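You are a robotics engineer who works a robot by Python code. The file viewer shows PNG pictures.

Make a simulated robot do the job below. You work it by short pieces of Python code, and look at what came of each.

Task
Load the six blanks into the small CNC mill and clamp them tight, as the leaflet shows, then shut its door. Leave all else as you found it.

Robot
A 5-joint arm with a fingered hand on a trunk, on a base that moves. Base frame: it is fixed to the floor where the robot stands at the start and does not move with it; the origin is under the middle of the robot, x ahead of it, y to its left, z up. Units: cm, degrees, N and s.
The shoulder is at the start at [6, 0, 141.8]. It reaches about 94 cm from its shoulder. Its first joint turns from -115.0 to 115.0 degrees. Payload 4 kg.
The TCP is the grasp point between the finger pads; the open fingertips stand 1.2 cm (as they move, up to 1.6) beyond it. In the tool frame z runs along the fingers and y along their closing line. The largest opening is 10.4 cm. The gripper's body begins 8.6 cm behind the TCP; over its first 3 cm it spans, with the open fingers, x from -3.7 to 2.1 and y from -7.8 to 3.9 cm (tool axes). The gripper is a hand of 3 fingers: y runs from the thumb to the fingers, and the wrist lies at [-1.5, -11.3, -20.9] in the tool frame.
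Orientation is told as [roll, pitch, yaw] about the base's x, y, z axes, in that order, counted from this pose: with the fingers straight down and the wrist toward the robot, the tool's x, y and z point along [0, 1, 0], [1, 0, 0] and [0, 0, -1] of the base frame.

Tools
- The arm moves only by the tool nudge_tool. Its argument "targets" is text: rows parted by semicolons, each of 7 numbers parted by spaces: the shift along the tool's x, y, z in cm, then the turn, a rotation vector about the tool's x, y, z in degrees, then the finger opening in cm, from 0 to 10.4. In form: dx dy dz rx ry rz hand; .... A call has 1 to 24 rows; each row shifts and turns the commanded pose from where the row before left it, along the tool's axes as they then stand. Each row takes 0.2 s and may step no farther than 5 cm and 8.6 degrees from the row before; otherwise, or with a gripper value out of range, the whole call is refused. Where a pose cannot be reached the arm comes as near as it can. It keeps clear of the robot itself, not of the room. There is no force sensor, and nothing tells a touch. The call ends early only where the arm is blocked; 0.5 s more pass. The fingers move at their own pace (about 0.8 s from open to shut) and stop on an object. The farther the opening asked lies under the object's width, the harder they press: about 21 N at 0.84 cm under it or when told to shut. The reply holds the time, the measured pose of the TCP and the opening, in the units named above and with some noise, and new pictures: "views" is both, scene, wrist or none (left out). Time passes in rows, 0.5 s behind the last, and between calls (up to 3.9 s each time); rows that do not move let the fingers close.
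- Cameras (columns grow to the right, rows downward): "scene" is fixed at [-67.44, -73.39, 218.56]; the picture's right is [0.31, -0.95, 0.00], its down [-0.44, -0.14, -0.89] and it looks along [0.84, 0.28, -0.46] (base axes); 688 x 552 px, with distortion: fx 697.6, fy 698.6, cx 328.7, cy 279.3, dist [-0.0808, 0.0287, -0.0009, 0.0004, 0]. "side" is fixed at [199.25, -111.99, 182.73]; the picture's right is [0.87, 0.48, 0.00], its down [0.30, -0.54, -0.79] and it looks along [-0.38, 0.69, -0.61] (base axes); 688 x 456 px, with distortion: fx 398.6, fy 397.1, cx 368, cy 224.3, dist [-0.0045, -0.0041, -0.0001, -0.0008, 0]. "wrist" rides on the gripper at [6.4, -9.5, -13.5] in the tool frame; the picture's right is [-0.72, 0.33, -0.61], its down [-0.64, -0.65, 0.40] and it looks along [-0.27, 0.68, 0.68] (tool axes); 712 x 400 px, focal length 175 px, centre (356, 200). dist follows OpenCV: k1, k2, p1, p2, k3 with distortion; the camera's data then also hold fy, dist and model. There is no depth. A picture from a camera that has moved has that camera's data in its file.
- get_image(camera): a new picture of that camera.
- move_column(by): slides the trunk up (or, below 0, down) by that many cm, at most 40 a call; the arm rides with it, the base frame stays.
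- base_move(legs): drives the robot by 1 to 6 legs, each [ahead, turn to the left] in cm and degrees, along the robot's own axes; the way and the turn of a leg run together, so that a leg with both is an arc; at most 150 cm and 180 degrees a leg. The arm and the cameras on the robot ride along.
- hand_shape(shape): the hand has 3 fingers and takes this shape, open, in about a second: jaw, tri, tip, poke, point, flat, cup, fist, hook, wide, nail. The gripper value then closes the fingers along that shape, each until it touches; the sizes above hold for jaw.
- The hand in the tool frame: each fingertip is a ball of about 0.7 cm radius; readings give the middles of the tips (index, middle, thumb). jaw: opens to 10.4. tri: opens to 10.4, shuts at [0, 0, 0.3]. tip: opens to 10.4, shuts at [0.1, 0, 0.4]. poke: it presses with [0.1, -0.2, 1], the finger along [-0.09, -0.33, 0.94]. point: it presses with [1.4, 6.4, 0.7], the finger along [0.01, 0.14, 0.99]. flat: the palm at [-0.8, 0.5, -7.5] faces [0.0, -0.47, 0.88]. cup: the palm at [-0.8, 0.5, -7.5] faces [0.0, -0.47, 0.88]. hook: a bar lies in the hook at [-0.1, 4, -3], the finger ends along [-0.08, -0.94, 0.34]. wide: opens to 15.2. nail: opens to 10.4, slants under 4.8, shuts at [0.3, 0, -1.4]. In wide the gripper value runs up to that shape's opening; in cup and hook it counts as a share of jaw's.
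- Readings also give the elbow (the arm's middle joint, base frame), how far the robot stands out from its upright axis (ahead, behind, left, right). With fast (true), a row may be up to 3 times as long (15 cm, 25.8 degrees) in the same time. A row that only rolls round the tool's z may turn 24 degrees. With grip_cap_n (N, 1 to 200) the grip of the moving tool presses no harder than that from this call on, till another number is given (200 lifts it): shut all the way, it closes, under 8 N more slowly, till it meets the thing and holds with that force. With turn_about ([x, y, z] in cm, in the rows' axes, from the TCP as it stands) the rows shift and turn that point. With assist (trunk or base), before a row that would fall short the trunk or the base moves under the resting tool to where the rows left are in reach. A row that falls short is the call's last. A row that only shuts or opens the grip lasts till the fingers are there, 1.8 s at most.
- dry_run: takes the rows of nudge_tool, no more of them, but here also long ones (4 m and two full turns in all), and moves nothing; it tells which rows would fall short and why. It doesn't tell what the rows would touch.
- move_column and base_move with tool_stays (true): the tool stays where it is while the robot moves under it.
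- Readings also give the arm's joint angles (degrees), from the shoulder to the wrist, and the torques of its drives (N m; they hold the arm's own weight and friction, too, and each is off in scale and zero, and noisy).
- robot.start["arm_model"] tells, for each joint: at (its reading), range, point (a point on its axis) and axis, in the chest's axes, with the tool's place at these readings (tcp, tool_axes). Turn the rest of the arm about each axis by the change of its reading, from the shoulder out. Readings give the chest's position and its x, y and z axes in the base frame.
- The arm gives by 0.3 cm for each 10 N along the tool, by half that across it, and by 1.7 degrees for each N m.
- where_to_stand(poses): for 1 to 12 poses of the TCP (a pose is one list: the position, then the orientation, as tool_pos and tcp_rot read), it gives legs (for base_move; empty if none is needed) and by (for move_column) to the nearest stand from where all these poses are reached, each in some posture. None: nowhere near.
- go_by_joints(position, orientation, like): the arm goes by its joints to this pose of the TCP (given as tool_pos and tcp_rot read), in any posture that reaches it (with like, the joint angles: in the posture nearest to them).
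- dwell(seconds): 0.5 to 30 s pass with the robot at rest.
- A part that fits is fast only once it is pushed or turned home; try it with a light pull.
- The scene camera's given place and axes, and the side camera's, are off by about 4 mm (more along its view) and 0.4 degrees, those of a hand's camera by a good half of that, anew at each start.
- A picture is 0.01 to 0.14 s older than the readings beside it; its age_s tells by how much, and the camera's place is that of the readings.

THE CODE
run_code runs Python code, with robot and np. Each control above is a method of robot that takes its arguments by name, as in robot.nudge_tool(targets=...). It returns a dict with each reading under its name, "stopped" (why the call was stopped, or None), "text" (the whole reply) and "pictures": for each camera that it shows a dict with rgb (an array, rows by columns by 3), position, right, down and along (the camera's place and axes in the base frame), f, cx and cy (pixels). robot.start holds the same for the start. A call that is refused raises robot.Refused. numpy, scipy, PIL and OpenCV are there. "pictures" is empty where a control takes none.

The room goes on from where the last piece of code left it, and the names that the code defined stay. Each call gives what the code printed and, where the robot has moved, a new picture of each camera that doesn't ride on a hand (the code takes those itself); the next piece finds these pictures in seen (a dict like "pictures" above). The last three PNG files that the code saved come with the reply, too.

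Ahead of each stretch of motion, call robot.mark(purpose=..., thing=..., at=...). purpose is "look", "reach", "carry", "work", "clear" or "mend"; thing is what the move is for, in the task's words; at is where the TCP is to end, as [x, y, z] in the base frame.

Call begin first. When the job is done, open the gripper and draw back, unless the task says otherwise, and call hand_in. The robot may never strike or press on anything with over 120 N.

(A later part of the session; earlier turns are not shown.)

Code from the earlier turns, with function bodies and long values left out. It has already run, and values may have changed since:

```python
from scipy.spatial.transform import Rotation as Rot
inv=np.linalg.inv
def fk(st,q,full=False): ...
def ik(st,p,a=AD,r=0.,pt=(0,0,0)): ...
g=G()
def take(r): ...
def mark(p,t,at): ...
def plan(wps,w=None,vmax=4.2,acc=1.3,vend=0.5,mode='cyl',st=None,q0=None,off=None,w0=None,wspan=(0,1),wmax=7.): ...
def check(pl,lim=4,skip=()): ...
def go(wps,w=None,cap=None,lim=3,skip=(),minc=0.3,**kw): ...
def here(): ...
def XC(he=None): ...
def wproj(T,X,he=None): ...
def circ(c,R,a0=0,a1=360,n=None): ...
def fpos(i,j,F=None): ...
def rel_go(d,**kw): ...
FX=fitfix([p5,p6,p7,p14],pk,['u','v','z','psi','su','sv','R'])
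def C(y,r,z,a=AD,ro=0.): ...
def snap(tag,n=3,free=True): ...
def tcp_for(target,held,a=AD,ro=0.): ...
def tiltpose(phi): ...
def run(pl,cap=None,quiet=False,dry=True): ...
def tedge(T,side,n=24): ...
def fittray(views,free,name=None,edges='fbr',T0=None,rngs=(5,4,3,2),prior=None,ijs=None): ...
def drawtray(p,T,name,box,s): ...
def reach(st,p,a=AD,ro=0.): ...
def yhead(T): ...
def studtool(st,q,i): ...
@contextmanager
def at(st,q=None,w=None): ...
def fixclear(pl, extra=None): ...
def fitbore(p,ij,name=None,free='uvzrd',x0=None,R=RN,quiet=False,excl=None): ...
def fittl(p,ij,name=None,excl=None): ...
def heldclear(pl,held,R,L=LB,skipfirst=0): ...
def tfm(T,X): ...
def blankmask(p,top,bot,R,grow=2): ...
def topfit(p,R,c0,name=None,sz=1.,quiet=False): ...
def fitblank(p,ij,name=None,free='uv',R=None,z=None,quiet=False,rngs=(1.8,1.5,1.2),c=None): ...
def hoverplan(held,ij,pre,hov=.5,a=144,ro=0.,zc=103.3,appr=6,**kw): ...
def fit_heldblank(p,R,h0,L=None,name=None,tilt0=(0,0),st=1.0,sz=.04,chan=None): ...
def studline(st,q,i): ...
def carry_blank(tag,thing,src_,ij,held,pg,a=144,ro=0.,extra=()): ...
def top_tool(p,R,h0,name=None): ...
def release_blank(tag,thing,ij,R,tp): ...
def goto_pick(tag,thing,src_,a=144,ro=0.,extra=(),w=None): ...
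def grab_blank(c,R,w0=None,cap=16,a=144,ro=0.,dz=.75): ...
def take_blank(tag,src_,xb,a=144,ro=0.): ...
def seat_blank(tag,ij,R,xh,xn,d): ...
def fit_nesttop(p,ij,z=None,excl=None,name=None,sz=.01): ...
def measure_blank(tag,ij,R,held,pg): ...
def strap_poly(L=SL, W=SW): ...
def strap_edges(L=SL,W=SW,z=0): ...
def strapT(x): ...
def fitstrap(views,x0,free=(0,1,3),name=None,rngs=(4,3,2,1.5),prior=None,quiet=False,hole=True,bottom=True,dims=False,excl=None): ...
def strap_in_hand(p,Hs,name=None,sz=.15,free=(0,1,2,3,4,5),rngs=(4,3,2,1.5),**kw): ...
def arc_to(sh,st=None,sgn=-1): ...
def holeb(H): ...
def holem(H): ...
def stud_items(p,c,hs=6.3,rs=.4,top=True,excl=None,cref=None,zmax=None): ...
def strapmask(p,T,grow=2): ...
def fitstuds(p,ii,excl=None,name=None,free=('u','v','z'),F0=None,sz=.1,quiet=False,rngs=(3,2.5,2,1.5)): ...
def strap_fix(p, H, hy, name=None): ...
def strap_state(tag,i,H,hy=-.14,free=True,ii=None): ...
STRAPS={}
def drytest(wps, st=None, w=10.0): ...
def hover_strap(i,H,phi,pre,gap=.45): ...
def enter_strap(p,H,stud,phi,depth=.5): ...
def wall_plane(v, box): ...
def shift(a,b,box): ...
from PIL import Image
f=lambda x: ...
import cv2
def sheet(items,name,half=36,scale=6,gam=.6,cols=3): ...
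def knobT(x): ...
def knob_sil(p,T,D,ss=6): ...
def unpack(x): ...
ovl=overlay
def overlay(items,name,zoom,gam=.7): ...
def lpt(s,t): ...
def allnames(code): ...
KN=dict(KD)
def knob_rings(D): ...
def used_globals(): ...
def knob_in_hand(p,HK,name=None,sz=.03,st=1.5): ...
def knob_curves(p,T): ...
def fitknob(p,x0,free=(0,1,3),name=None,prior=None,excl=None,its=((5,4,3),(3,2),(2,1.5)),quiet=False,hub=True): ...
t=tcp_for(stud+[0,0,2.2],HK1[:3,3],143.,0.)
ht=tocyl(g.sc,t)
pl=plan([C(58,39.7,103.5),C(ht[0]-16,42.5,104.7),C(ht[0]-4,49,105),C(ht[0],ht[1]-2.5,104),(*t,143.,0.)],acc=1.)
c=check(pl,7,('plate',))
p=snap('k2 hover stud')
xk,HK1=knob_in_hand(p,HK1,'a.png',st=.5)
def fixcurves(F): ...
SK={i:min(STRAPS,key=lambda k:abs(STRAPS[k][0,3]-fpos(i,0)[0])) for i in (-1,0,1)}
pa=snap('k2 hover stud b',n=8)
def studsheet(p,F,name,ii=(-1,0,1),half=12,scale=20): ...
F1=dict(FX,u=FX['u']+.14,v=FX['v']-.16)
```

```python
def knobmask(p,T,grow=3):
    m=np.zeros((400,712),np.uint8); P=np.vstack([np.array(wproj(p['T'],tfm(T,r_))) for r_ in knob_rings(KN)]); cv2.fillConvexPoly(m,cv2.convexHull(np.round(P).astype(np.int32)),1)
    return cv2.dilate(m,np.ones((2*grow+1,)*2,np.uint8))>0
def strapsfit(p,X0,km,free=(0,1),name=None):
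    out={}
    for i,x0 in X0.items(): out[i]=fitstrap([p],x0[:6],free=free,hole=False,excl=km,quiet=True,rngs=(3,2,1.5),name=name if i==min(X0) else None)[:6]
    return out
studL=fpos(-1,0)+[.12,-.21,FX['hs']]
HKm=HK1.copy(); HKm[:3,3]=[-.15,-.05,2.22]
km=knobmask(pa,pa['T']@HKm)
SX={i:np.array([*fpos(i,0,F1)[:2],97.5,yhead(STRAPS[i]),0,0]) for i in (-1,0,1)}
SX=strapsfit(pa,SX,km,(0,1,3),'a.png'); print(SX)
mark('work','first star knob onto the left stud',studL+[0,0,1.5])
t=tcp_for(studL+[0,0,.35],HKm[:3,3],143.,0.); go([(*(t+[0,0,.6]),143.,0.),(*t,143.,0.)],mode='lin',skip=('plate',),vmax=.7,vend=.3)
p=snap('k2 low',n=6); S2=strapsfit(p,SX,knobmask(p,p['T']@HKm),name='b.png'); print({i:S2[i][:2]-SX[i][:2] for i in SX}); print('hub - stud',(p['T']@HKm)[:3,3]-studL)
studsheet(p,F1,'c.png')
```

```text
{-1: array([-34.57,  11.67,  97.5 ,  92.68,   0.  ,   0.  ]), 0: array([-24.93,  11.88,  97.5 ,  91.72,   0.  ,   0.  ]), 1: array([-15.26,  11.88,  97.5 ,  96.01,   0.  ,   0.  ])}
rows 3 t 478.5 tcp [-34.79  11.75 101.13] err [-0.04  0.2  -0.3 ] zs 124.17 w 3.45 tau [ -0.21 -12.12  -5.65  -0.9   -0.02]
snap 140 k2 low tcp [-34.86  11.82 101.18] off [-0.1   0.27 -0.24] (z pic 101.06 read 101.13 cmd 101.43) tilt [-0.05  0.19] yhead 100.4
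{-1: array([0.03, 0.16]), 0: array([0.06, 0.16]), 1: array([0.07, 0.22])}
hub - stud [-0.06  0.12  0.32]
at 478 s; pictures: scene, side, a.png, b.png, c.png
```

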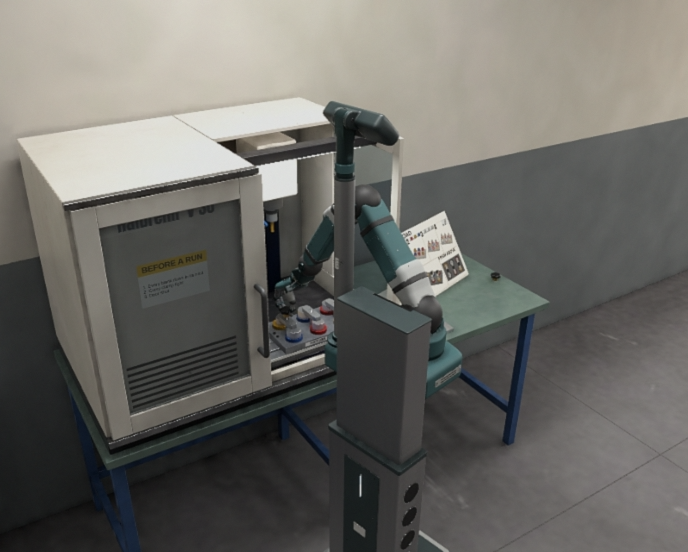

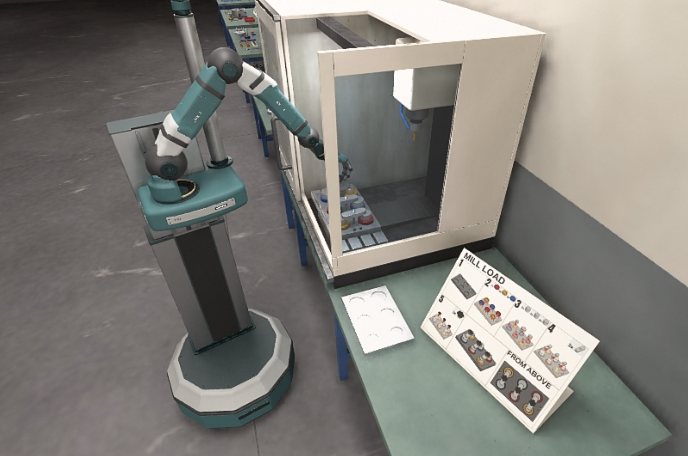

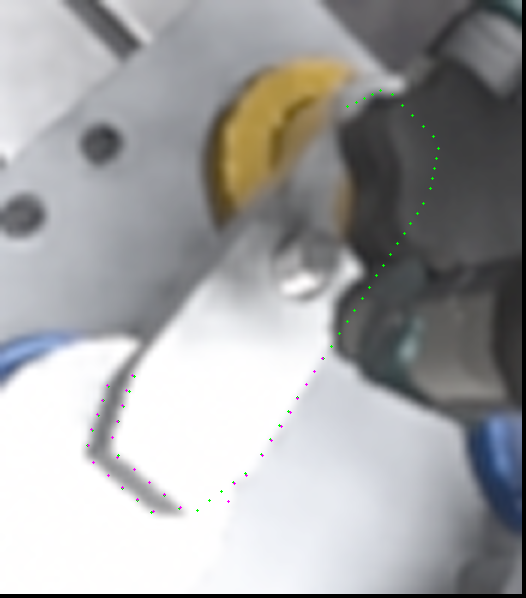

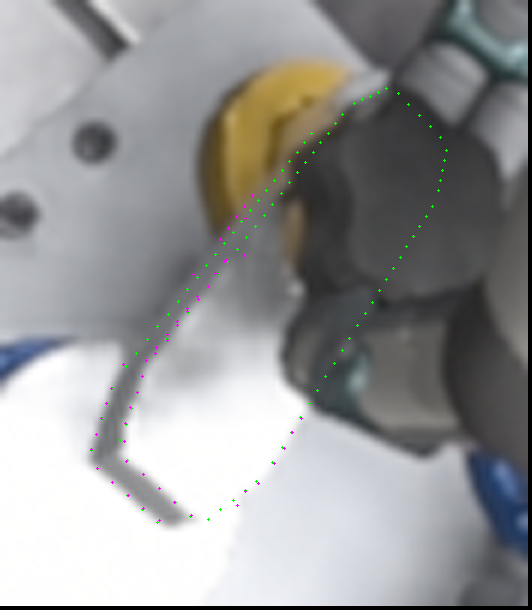

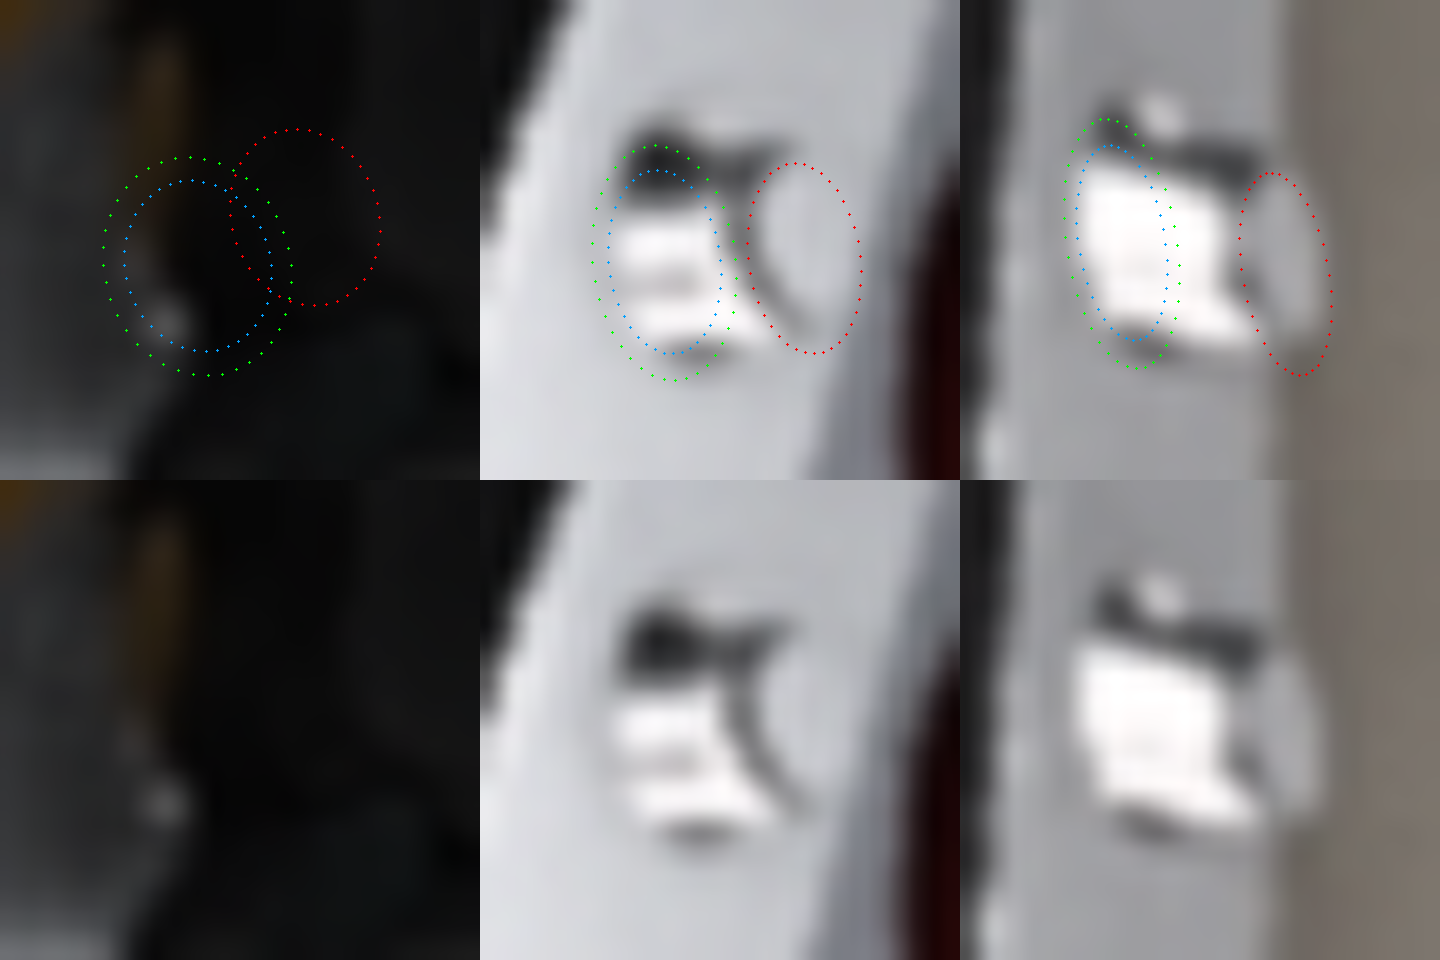

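```python
tau0=g.tau.copy()
rel_go([.09,.03,-.7],vmax=.33,vend=.25)
p=snap('k2 on stud',n=6,free=False); print(g.tips.tolist()); xk,HK2=knob_in_hand(p,HKm,'a.png',sz=.15,st=1.); S2=strapsfit(p,SX,knobmask(p,p['T']@HKm)); print({i:S2[i][:2]-SX[i][:2] for i in SX}); print('hub - stud',xk[:3]-studL)
ovl(p,knob_curves(p,p['T']@HKm),(300,200,390,280),10,'b.png',.6)
```

```text
rows 3 t 479.4 tcp [-34.65  11.91 100.67] err [ 0.02  0.34 -0.06] zs 124.14 w 3.44 tau [ -0.87 -11.61  -5.4   -0.66   0.03]
snap 141 k2 on stud tcp [-34.79  11.8  100.53] off [-0.13  0.22 -0.2 ] (z pic 100.45 read 100.67 cmd 100.73) tilt [-0.06  0.27] yhead 100.5
[[0.63, 2.2, 0.28], [-0.97, 2.35, 0.25], [0.06, -2.62, 0.28]]
fit [-34.65  11.88  98.2   15.08   1.12  -1.22] sd [0.04 0.1  0.12 1.09 0.81 0.99] n [0, 5, 4, 0, 14, 7, 2, 0, 16] med 0.28
in hand [-0.15  0.04  2.33] axis [ 1.41 -0.61]
{-1: array([-0.  ,  0.07]), 0: array([-0.05,  0.09]), 1: array([-0.11,  0.09])}
hub - stud [-0.01  0.19 -0.44]
at 479 s; pictures: scene, side, a.png, b.png
```

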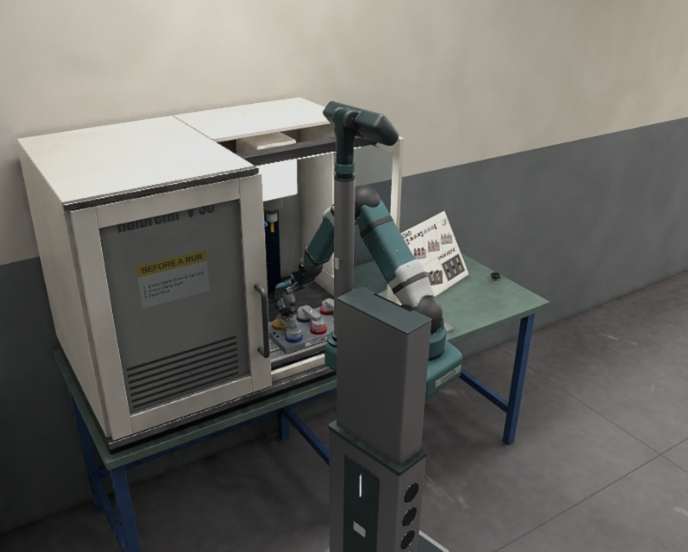

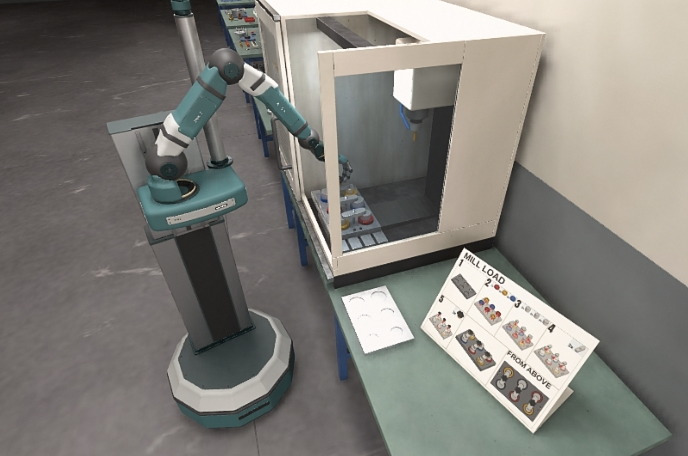

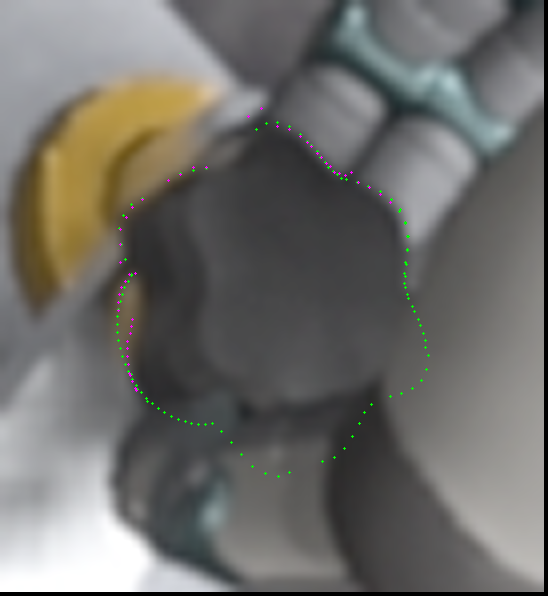

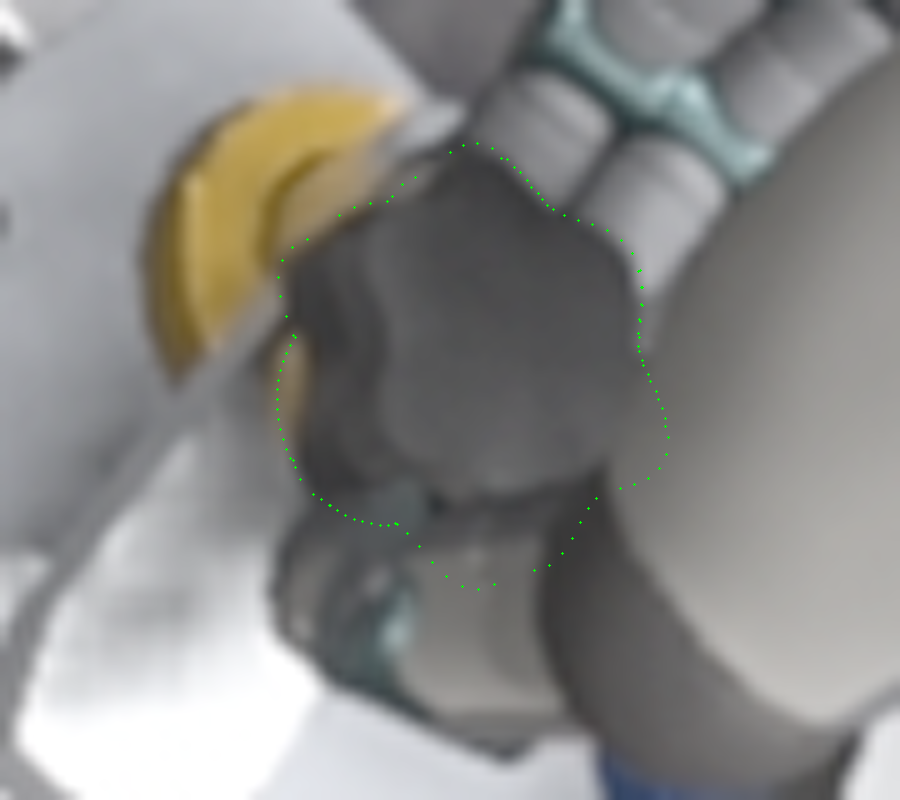

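```python
rel_go([0,0,-.35],vmax=.25,vend=.2)
p=snap('k2 on stud 2',n=6,free=False); print(g.tips.tolist()); xk,HK2=knob_in_hand(p,HKm,'a.png',sz=.05,st=1.); S2=strapsfit(p,SX,knobmask(p,p['T']@HKm)); print({i:S2[i][:2]-SX[i][:2] for i in SX}); print('hub - stud',xk[:3]-studL)
ovl(p,knob_curves(p,p['T']@HKm),(300,200,390,280),10,'b.png',.6)
```

```text
rows 2 t 480.0 tcp [-34.77  11.82 100.43] err [-0.11  0.24  0.05] zs 124.15 w 3.47 tau [ -1.84 -10.46  -3.69  -0.17   0.08]
snap 142 k2 on stud 2 tcp [-34.75  11.95 100.4 ] off [-0.08  0.38  0.03] (z pic 100.39 read 100.43 cmd 100.38) tilt [-0.04  0.29] yhead 100.5
[[0.63, 2.2, 0.28], [-0.97, 2.35, 0.25], [0.06, -2.62, 0.28]]
fit [-34.65  11.96  98.18  14.56   1.11   0.37] sd [0.03 0.05 0.05 0.97 0.78 0.85] n [1, 4, 4, 0, 14, 3, 7, 2, 0, 13, 0] med 0.18
in hand [-0.09 -0.02  2.23] axis [-0.17 -0.87]
{-1: array([0.05, 0.22]), 0: array([0.02, 0.24]), 1: array([-0.  ,  0.25])}
hub - stud [-0.01  0.27 -0.46]
at 480 s; pictures: scene, side, a.png, b.png
```

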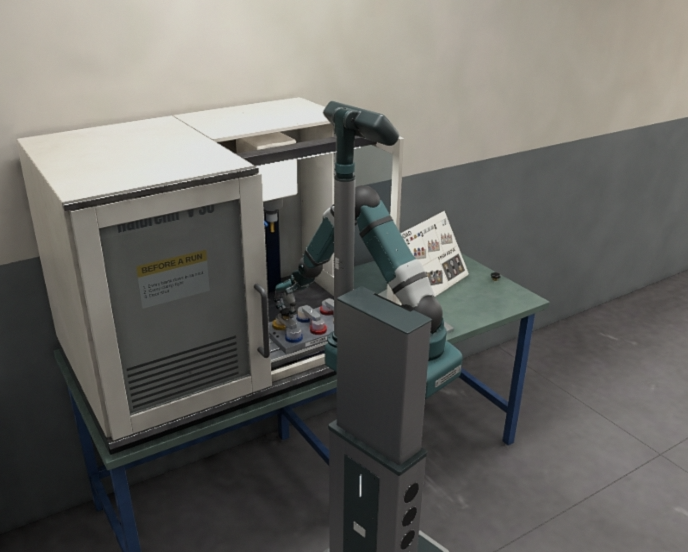

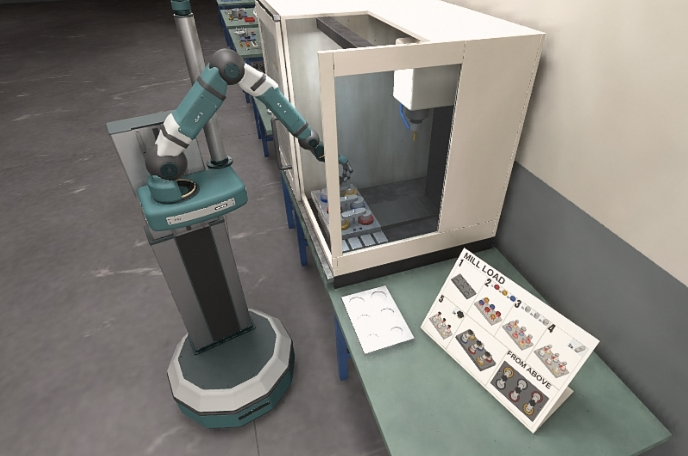

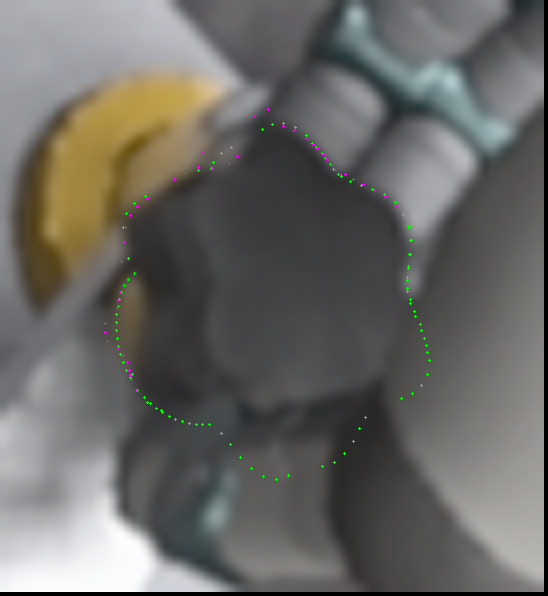

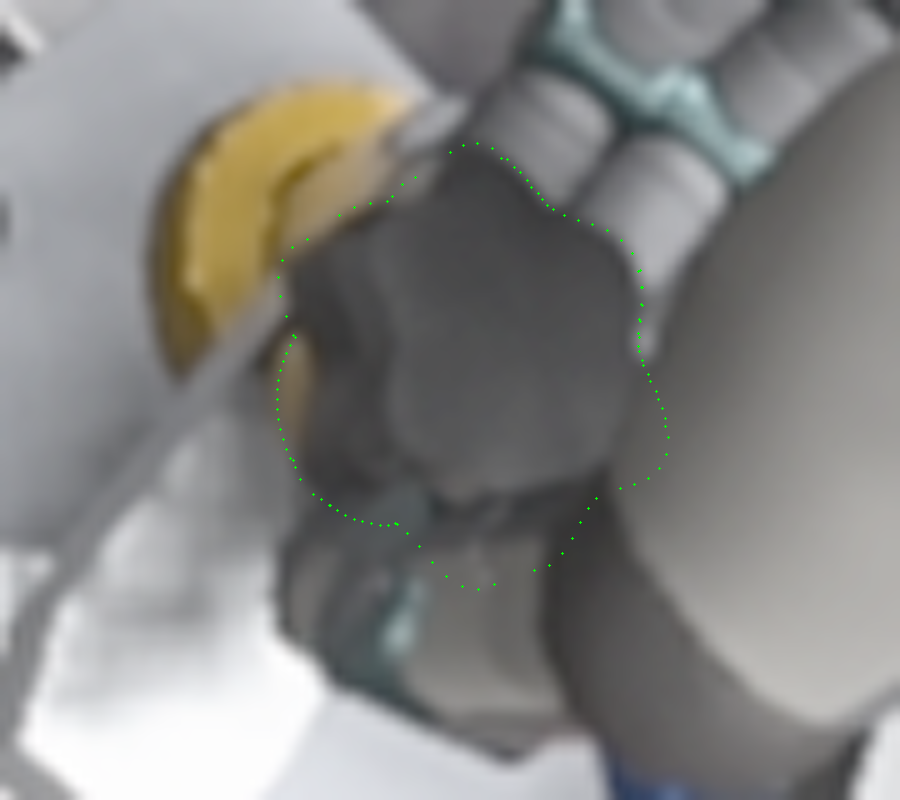

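```python
PG=np.array([-.1,-.03,.33])
def tq(c,phi,pt=None):
    a,ro=tiltpose(phi) if abs(phi)>1e-6 else (np.degrees(np.arccos(-.7986)),0.); return ik(g.sc,np.array(c,float),a,ro,pt=PG if pt is None else pt)
def ease(n): 
    s=np.linspace(0,1,n+1)[1:]; return .55*s+.45*(1-np.cos(np.pi*s))/2
def runq(qs,ws,cap=None,**kw):
    pl=dict(qs=[g.qc.copy()]+list(qs),ws=np.array(ws,float),st=g.sc); c=check(pl,3,('plate',))
    if c: print(c)
    assert all(v[0]>1.5 for v in c.values()); run(pl,cap,**kw)
cc=(fk(g.sc,g.qc)@[*PG,1])[:3]; print(cc)
mark('work','first star knob: screw it on',here())
runq([tq(cc+[0,0,-.03*s],20*s) for s in ease(6)],[2.4]*6)
p=snap('k2 twist1',n=6,free=False); print(g.tips.tolist())
Tk=knobT([*xk[:3],xk[3]-26]); ovl(p,knob_curves(p,Tk),(300,200,390,290),10,'b.png',.6); ovl(p,fixcurves(F1),(260,170,440,380),5,'c.png')
```

```text
[-34.56  11.57 100.05]
rows 6 t 481.5 tcp [-34.51  11.79 100.33] err [ 0.02  0.2  -0.03] zs 124.14 w 3.46 tau [-0.85 -9.58 -2.98  0.07 -0.09]
snap 143 k2 twist1 tcp [-34.59  11.86 100.39] off [-0.05  0.27  0.02] (z pic 100.41 read 100.33 cmd 100.36) tilt [-18.68   5.37] yhead 74.7
[[0.52, 2.33, 0.5], [-1.13, 2.28, 0.34], [0.06, -2.62, 0.28]]
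at 481 s; pictures: scene, side, b.png, c.png
```

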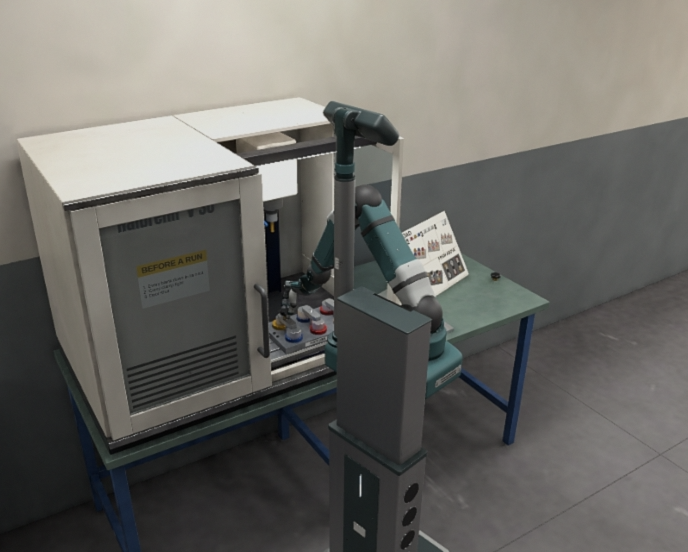

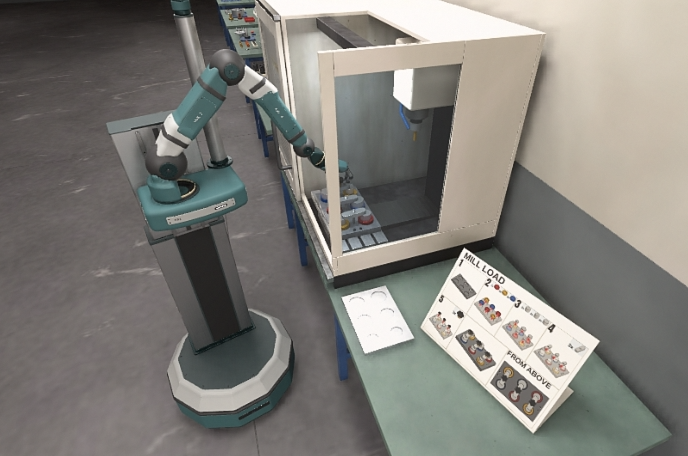

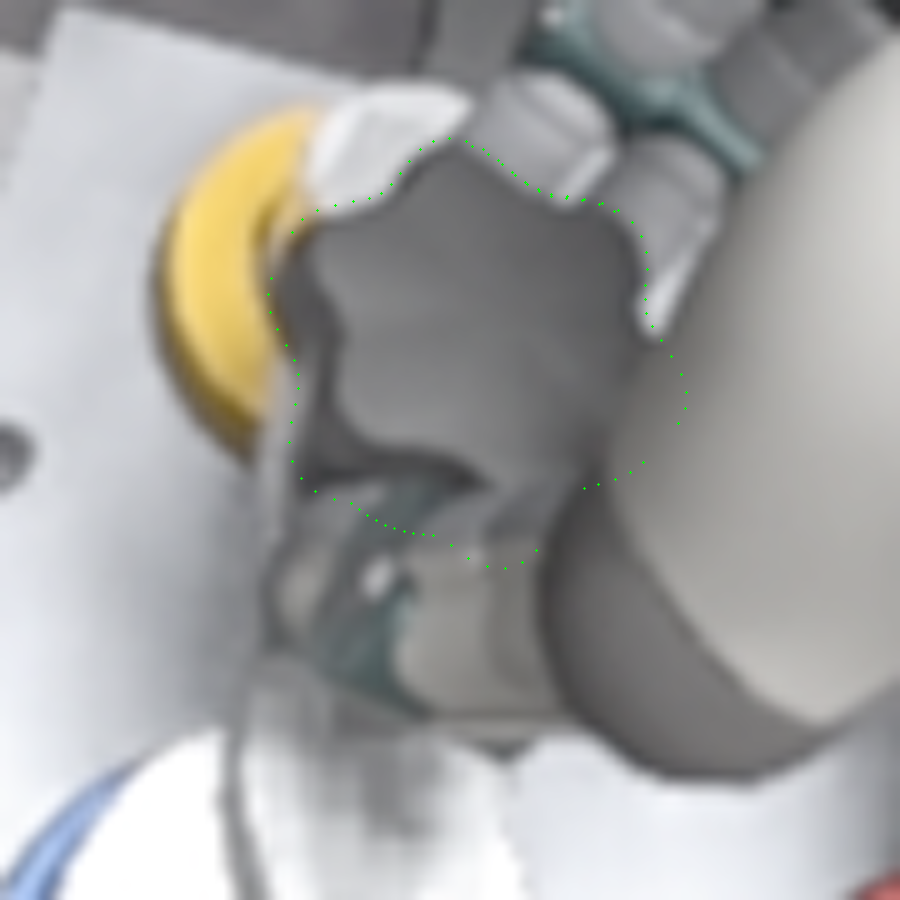

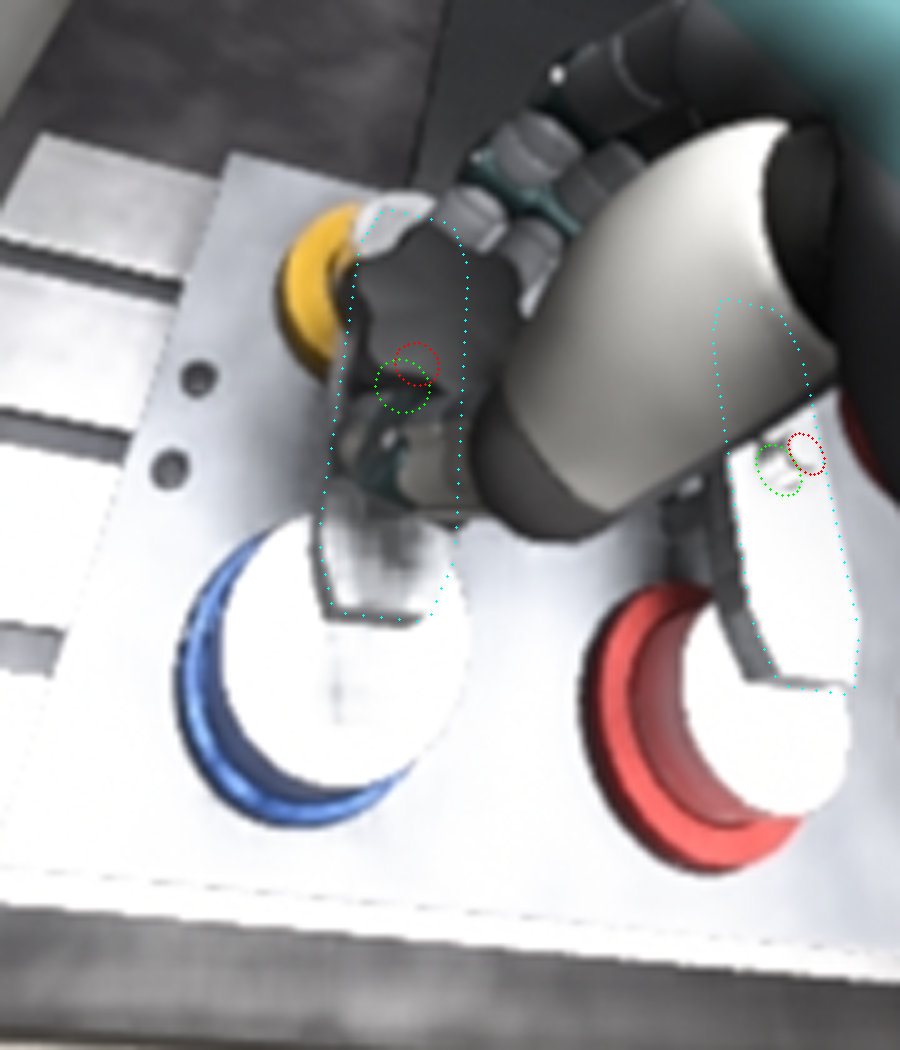

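```python
print([(f_,round(yhead(fk(g.sc,tq(cc,f_))),1)) for f_ in (-28,-24,-20,0,20,24,28)])
g.hold=None
def sweep(c0,c1,f0,f1,step=8.2):
    fs=np.linspace(f0,f1,200); Ts=[fk(g.sc,tq(c0,f_)) for f_ in fs[::10].tolist()+[f1]]; ang=np.r_[0,np.cumsum([np.degrees(Rot.from_matrix(A[:3,:3].T@B_[:3,:3]).magnitude()) for A,B_ in zip(Ts[:-1],Ts[1:])])]
    n=int(np.ceil(ang[-1]/step+.9)); v=np.ones(n); v[0]=v[-1]=.55; s=np.cumsum(v)/v.sum(); ff=np.interp(s*ang[-1],ang,fs[::10].tolist()+[f1])
    return [tq(np.array(c0)+(np.array(c1)-c0)*k,f_) for k,f_ in zip(s,ff)]
c1=cc+[0,0,.27]
qs=[g.qc.copy()]+sweep(cc+[0,0,.1],c1,20,-24); runq(qs,[5.5]*len(qs))
pA=snap('k2 back1',n=6); xA=fitknob(pA,[xk[0],xk[1]-.1,98.2,xk[3]-26],name='a.png'); SA=strapsfit(pA,SX,knobmask(pA,knobT(xA))); print({i:SA[i][:2]-SX[i][:2] for i in SX},(inv(pA['T'])@knobT(xA)@[0,0,1.95,1])[:3])
ovl(pA,[],(270,170,430,380),5,'b.png',.7)
```

```text
[(-28, np.float64(135.1)), (-24, np.float64(131.2)), (-20, np.float64(126.9)), (0, np.float64(100.4)), (20, np.float64(74.2)), (24, np.float64(70.0)), (28, np.float64(66.3))]
rows 11 t 484.9 tcp [-34.82  11.61 100.39] err [-0.06  0.17 -0.19] zs 124.14 w 5.48 tau [ -0.73 -11.65  -5.08  -0.76   0.03]
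snap 144 k2 back1 tcp [-34.93  11.62 100.48] off [-0.18  0.18 -0.09] (z pic 100.52 read 100.39 cmd 100.58) tilt [17.47 15.54] yhead 131.2
fit [-34.74  11.97 -10.15] sd [0.01 0.02 0.94] n [0, 3, 6, 0, 5, 4, 0, 13, 9, 37] med 0.32
{-1: array([-0.07,  0.19]), 0: array([-0.03,  0.27]), 1: array([-0.02,  0.34])} [-0.21  0.14  0.46]
at 485 s; pictures: scene, side, a.png, b.png
```

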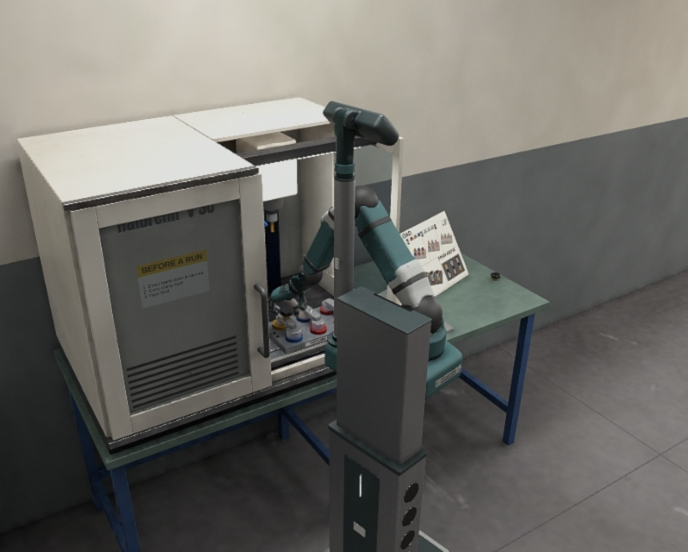

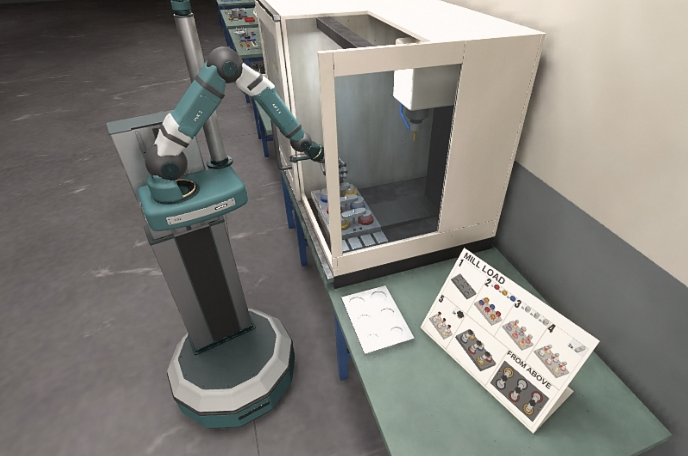

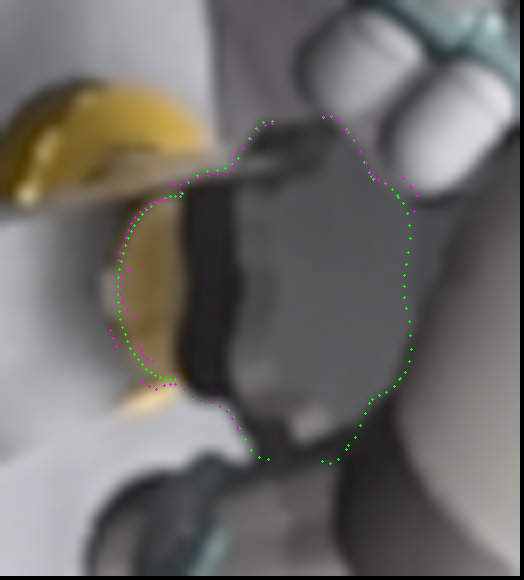

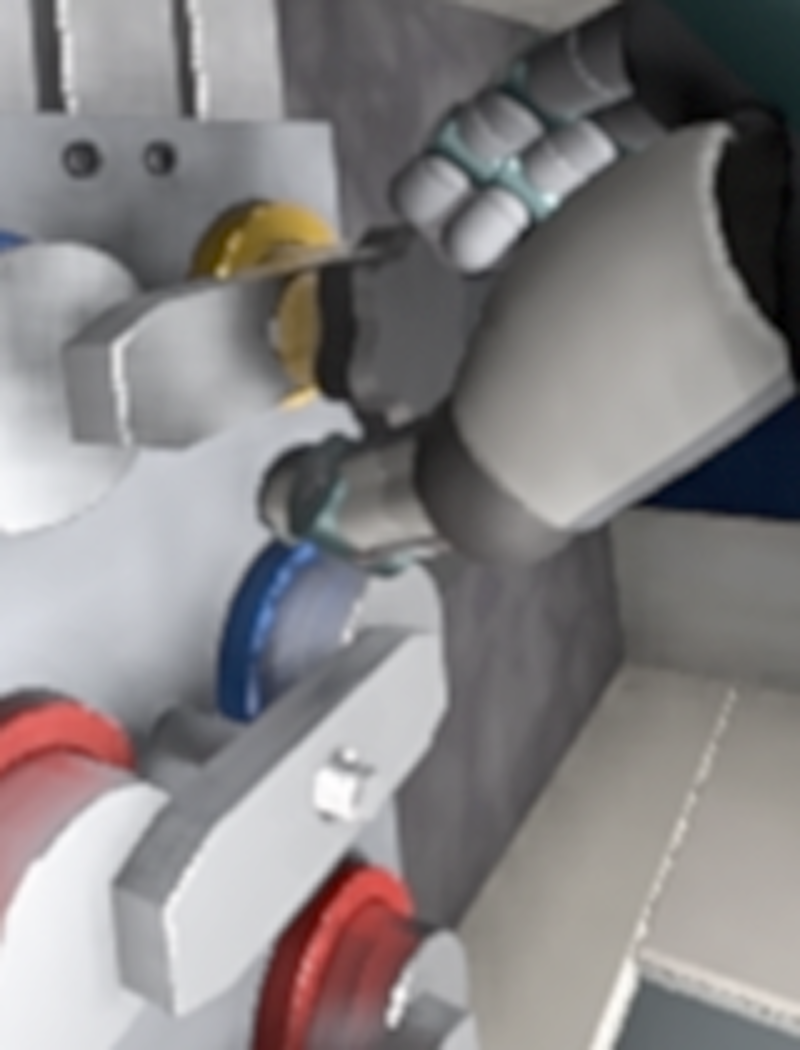

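```python
def stroke(c,f=24,cap=14,wopen=5.5,back=True,dz=0.,wclose=2.4):
    c=np.array(c,float); qs=[g.qc.copy()]+sweep(c,c+[0,0,dz],-f,f); ws=[wclose]*len(qs)
    if back:
        q2=[qs[-1]]+sweep(c+[0,0,dz],c+[0,0,dz],f,-f); qs+=q2; ws+=[wopen]*len(q2)
    runq(qs,ws,cap)
def knobz(p,x0,name=None):
    x=fitknob(p,x0,free=(0,1,3),name=name,quiet=True,its=((3,2),(2,1.5))); S=strapsfit(p,SX,knobmask(p,knobT(x))); d=np.mean([S[i][:2]-SX[i][:2] for i in (-1,0)],0)
    cam=(p['T']@XC())[:3,3]; e=x[:2]-cam[:2]; k=(cam[2]-x[2]-2)/np.linalg.norm(e); e/=np.linalg.norm(e); rel=x[:2]-d-studL[:2]
    print('knob',x[:4],'scene shift',d,'along %.2f across %.2f  z %.2f'%(rel@e,np.cross([*e,0],[*rel,0])[2],x[2]+k*(rel@e))); return x
xA=knobz(pA,xA)
c2=c1+[0,.06,-.05]
stroke(c2); pB=snap('k2 back2',n=6); xB=knobz(pB,xA,'a.png')
stroke(c2); pC=snap('k2 back3',n=6); xC=knobz(pC,xB,'b.png')
ims=[]
for q_ in (pA,pB,pC): ovl(q_,[],(300,200,370,280),7,'c.png',.7); ims.append(np.array(Image.open('c.png')))
Image.fromarray(np.hstack(ims)).save('c.png')
```

```text
knob [-34.74  11.97  98.2  -10.15] scene shift [-0.05  0.23] along 0.05 across 0.06  z 98.23
rows 24 t 491.5 tcp [-34.92  11.56 100.31] err [-0.17  0.06 -0.22] zs 124.14 w 5.5 tau [ -0.87 -11.85  -5.    -0.72   0.03]
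snap 145 k2 back2 tcp [-34.99  11.62 100.43] off [-0.24  0.12 -0.1 ] (z pic 100.47 read 100.31 cmd 100.53) tilt [17.48 15.48] yhead 131.2
knob [-34.76  11.88  98.2   -8.08] scene shift [-0.05  0.12] along 0.06 across 0.08  z 98.24
rows 24 t 498.2 tcp [-34.76  11.52 100.46] err [-0.    0.02 -0.07] zs 124.14 w 5.57 tau [ -0.37 -11.15  -5.17  -0.87   0.06]
snap 146 k2 back3 tcp [-34.96  11.62 100.38] off [-0.21  0.12 -0.15] (z pic 100.28 read 100.46 cmd 100.53) tilt [17.42 15.42] yhead 131.3
knob [-34.74  11.65  98.2   -8.56] scene shift [-0.1  -0.02] along -0.01 across -0.00  z 98.19
at 498 s; pictures: scene, side, a.png, b.png, c.png
```

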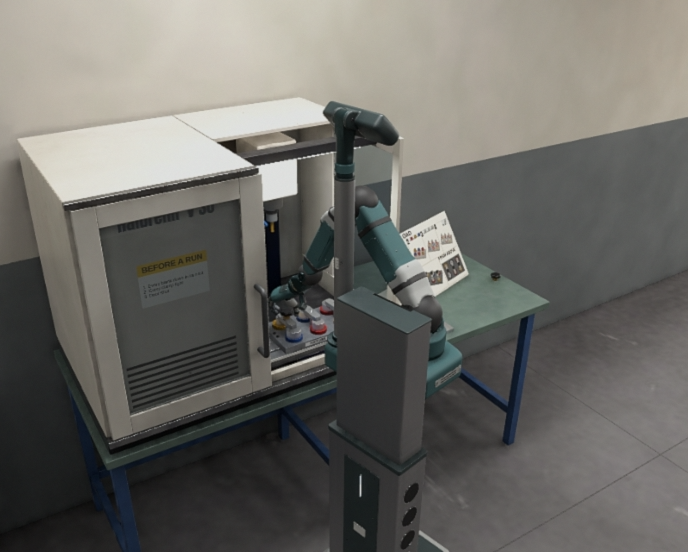

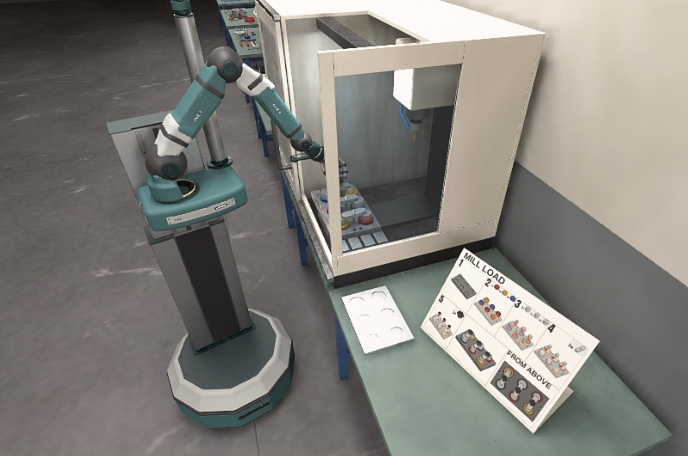

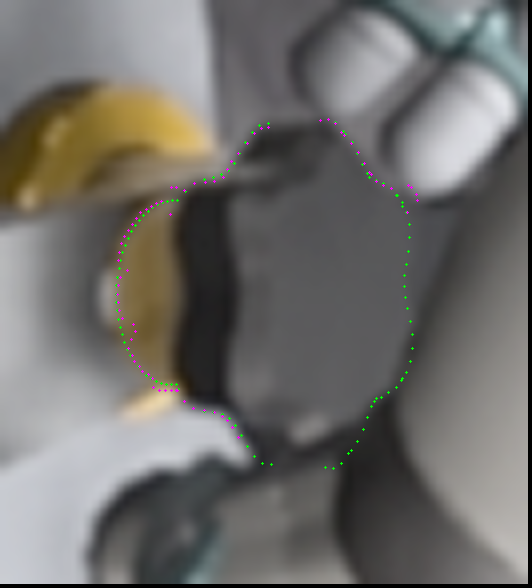

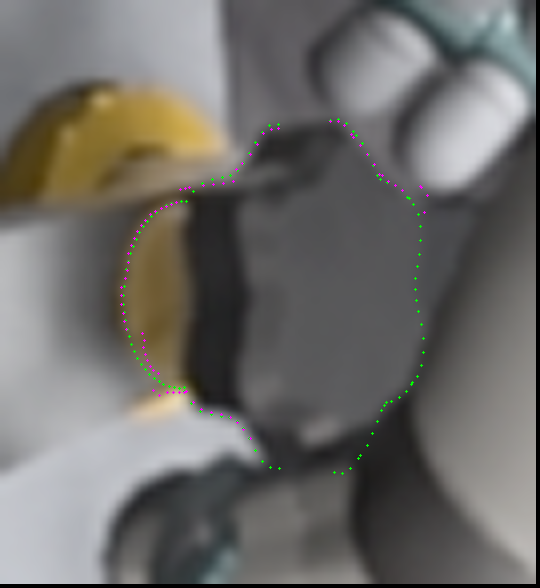

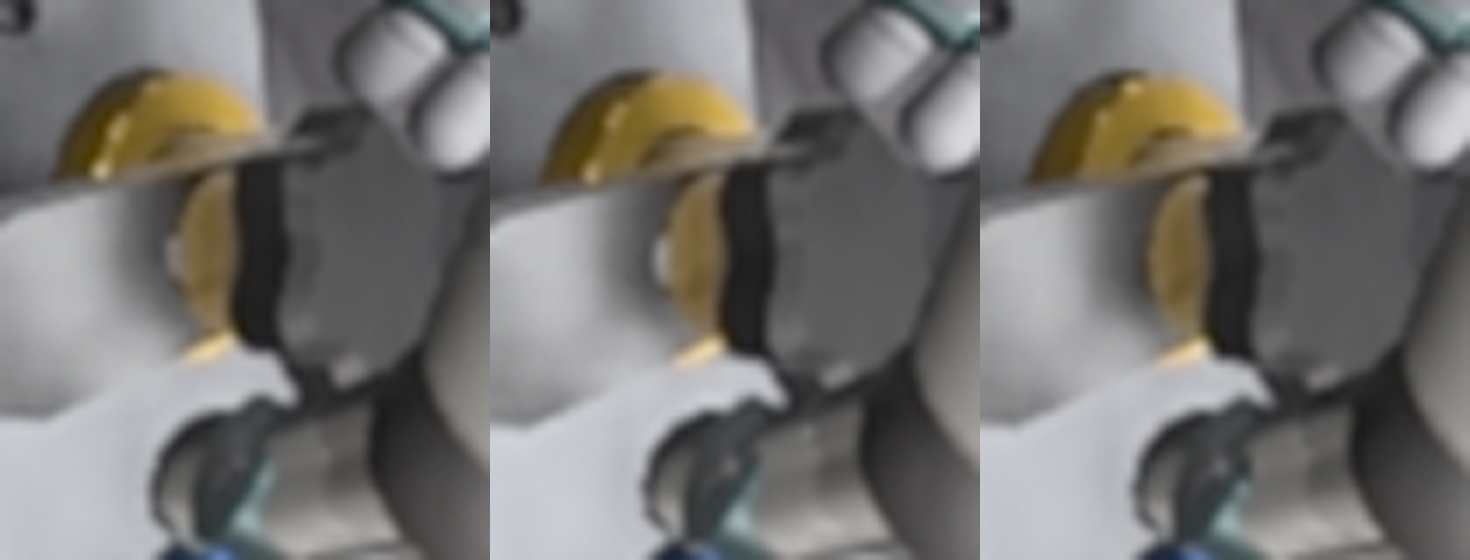

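```python
PT=np.array([.16,.03,.34])   # ball centre of the poking finger in the tool frame (first guess)
KC=np.array([c2[0],c2[1]])   # commanded place of the knob's axis
az_=np.radians(yhead(fk(g.sc,tq(c2,0.))))
start=KC+3.6*np.array([np.cos(az_+np.radians(125)),np.sin(az_+np.radians(125))])
def pose_of(q): return (*(fk(g.sc,q)[:3,3]+g.off),q[1:4].sum(),q[4])
w1=pose_of(tq(c2+[0,0,2.2],-17)); w2_=pose_of(ik(g.sc,np.array([*start,103.6]),138.,0.,pt=PT))
mark('work','first star knob: spin it down',w2_[:3])
go([w1,w2_],mode='lin',skip=('plate',),vmax=2.5)
r_=robot.hand_shape(shape='poke'); take(r_); print(r_['text'])
p=snap('poke',n=3); ovl(p,[],(250,130,470,350),4,'a.png',.7); print(g.tips,g.w)
```

```text
rows 7 t 500.0 tcp [-36.86   9.14 103.85] err [ 0.06  0.09 -0.09] zs 124.14 w 5.57 tau [ -0.8  -10.52  -5.62  -0.69  -0.02]
time: 501.6
tool_pos: [118.59, 1.65, 103.84]
tcp_rot: [-0.2, -5.4, 61.9]
width: 0.0
shape: poke
fingertips: [[0.08, 1.16, 0.67], [-0.96, -0.35, -4.52], [3.63, 4.03, -3.1]]
joint angles: [-89.9, 29.9, 0.0, 118.0, 0.0, -10.3, -0.3]
joint torques: [-0.46, -10.74, 0.43, -5.36, 0.02, -0.84, -0.02]
elbow: [103.06, -30.21, 151.51]
trunk travel left (down, up): [-75.4, 23.6]
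robot x, y, heading: [87.93, -44.95, -28.3]
stands out: [28.6, 28.6, 60.4, 32.6]
chest position: [88.34, -45.05, 124.14]
chest axes: [[0.8816, -0.472, 0.0], [0.472, 0.8816, -0.0002], [0.0001, 0.0002, 1.0]]
snap 147 poke tcp [-37.04   9.22 103.83] off [-0.12  0.18 -0.11] (z pic 103.78 read 103.84 cmd 103.94) tilt [-1.05  5.2 ] yhead 103.4
[[ 0.08  1.16  0.67]
 [-0.96 -0.35 -4.52]
 [ 3.63  4.03 -3.1 ]] 0.0
at 502 s; pictures: scene, side, a.png
```

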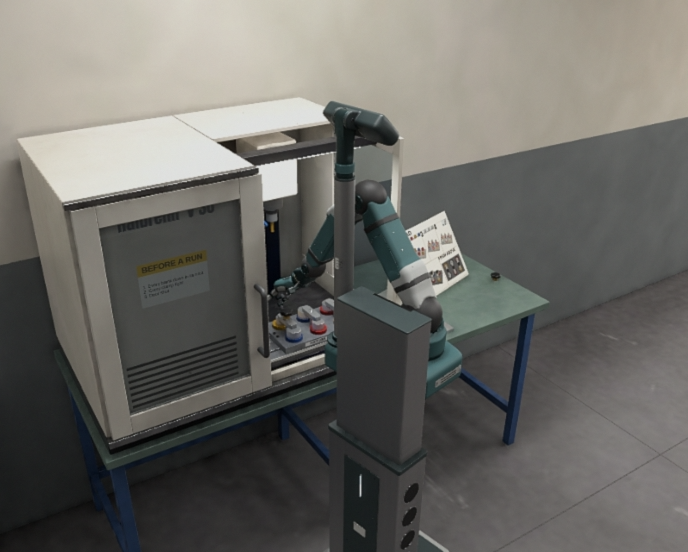

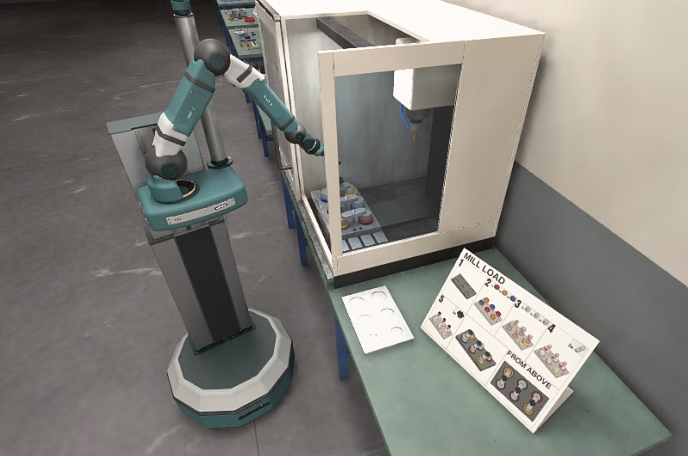

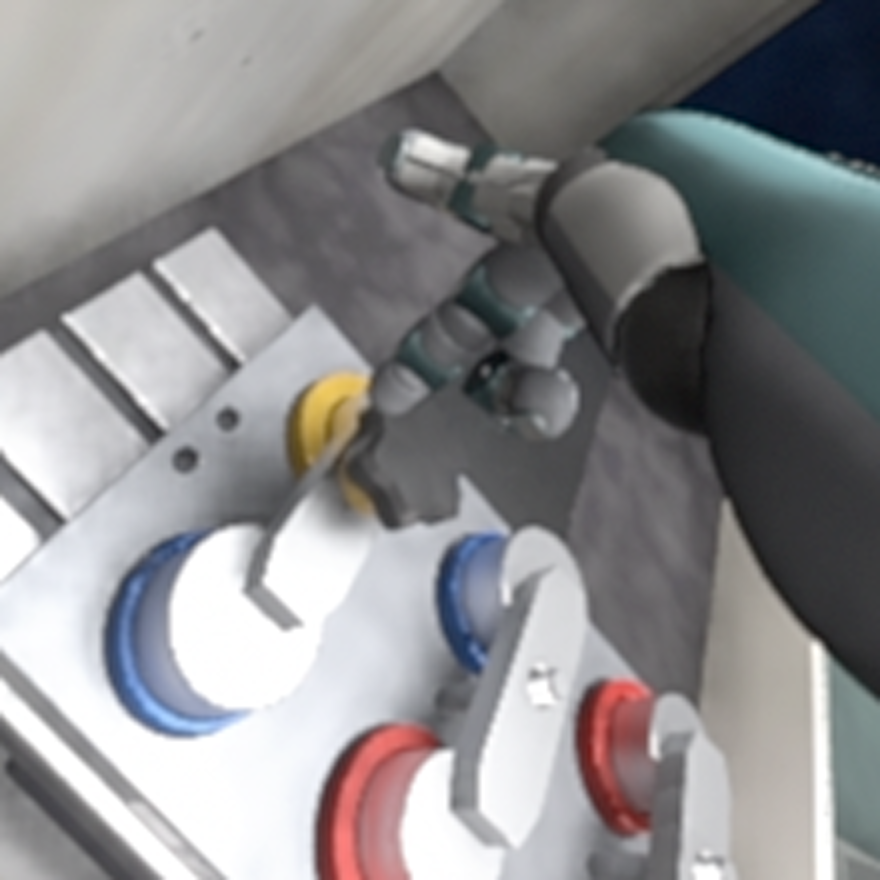

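```python
r_=robot.get_image(camera='wrist'); print(r_['text']); print([k for k in r_])
p=snap('poke',n=3); ovl(p,[((p['T']@[*t_,1])[:3],(255,0,0)) for t_ in g.tips],(250,130,470,350),4,'a.png',.7)
```

```text
taken
['stopped', 'text', 'taken', 'pictures']
snap 148 poke tcp [-37.04   9.22 103.83] off [-0.12  0.18 -0.11] (z pic 103.78 read 103.84 cmd 103.94) tilt [-1.05  5.2 ] yhead 103.4
at 502 s; pictures: a.png
```

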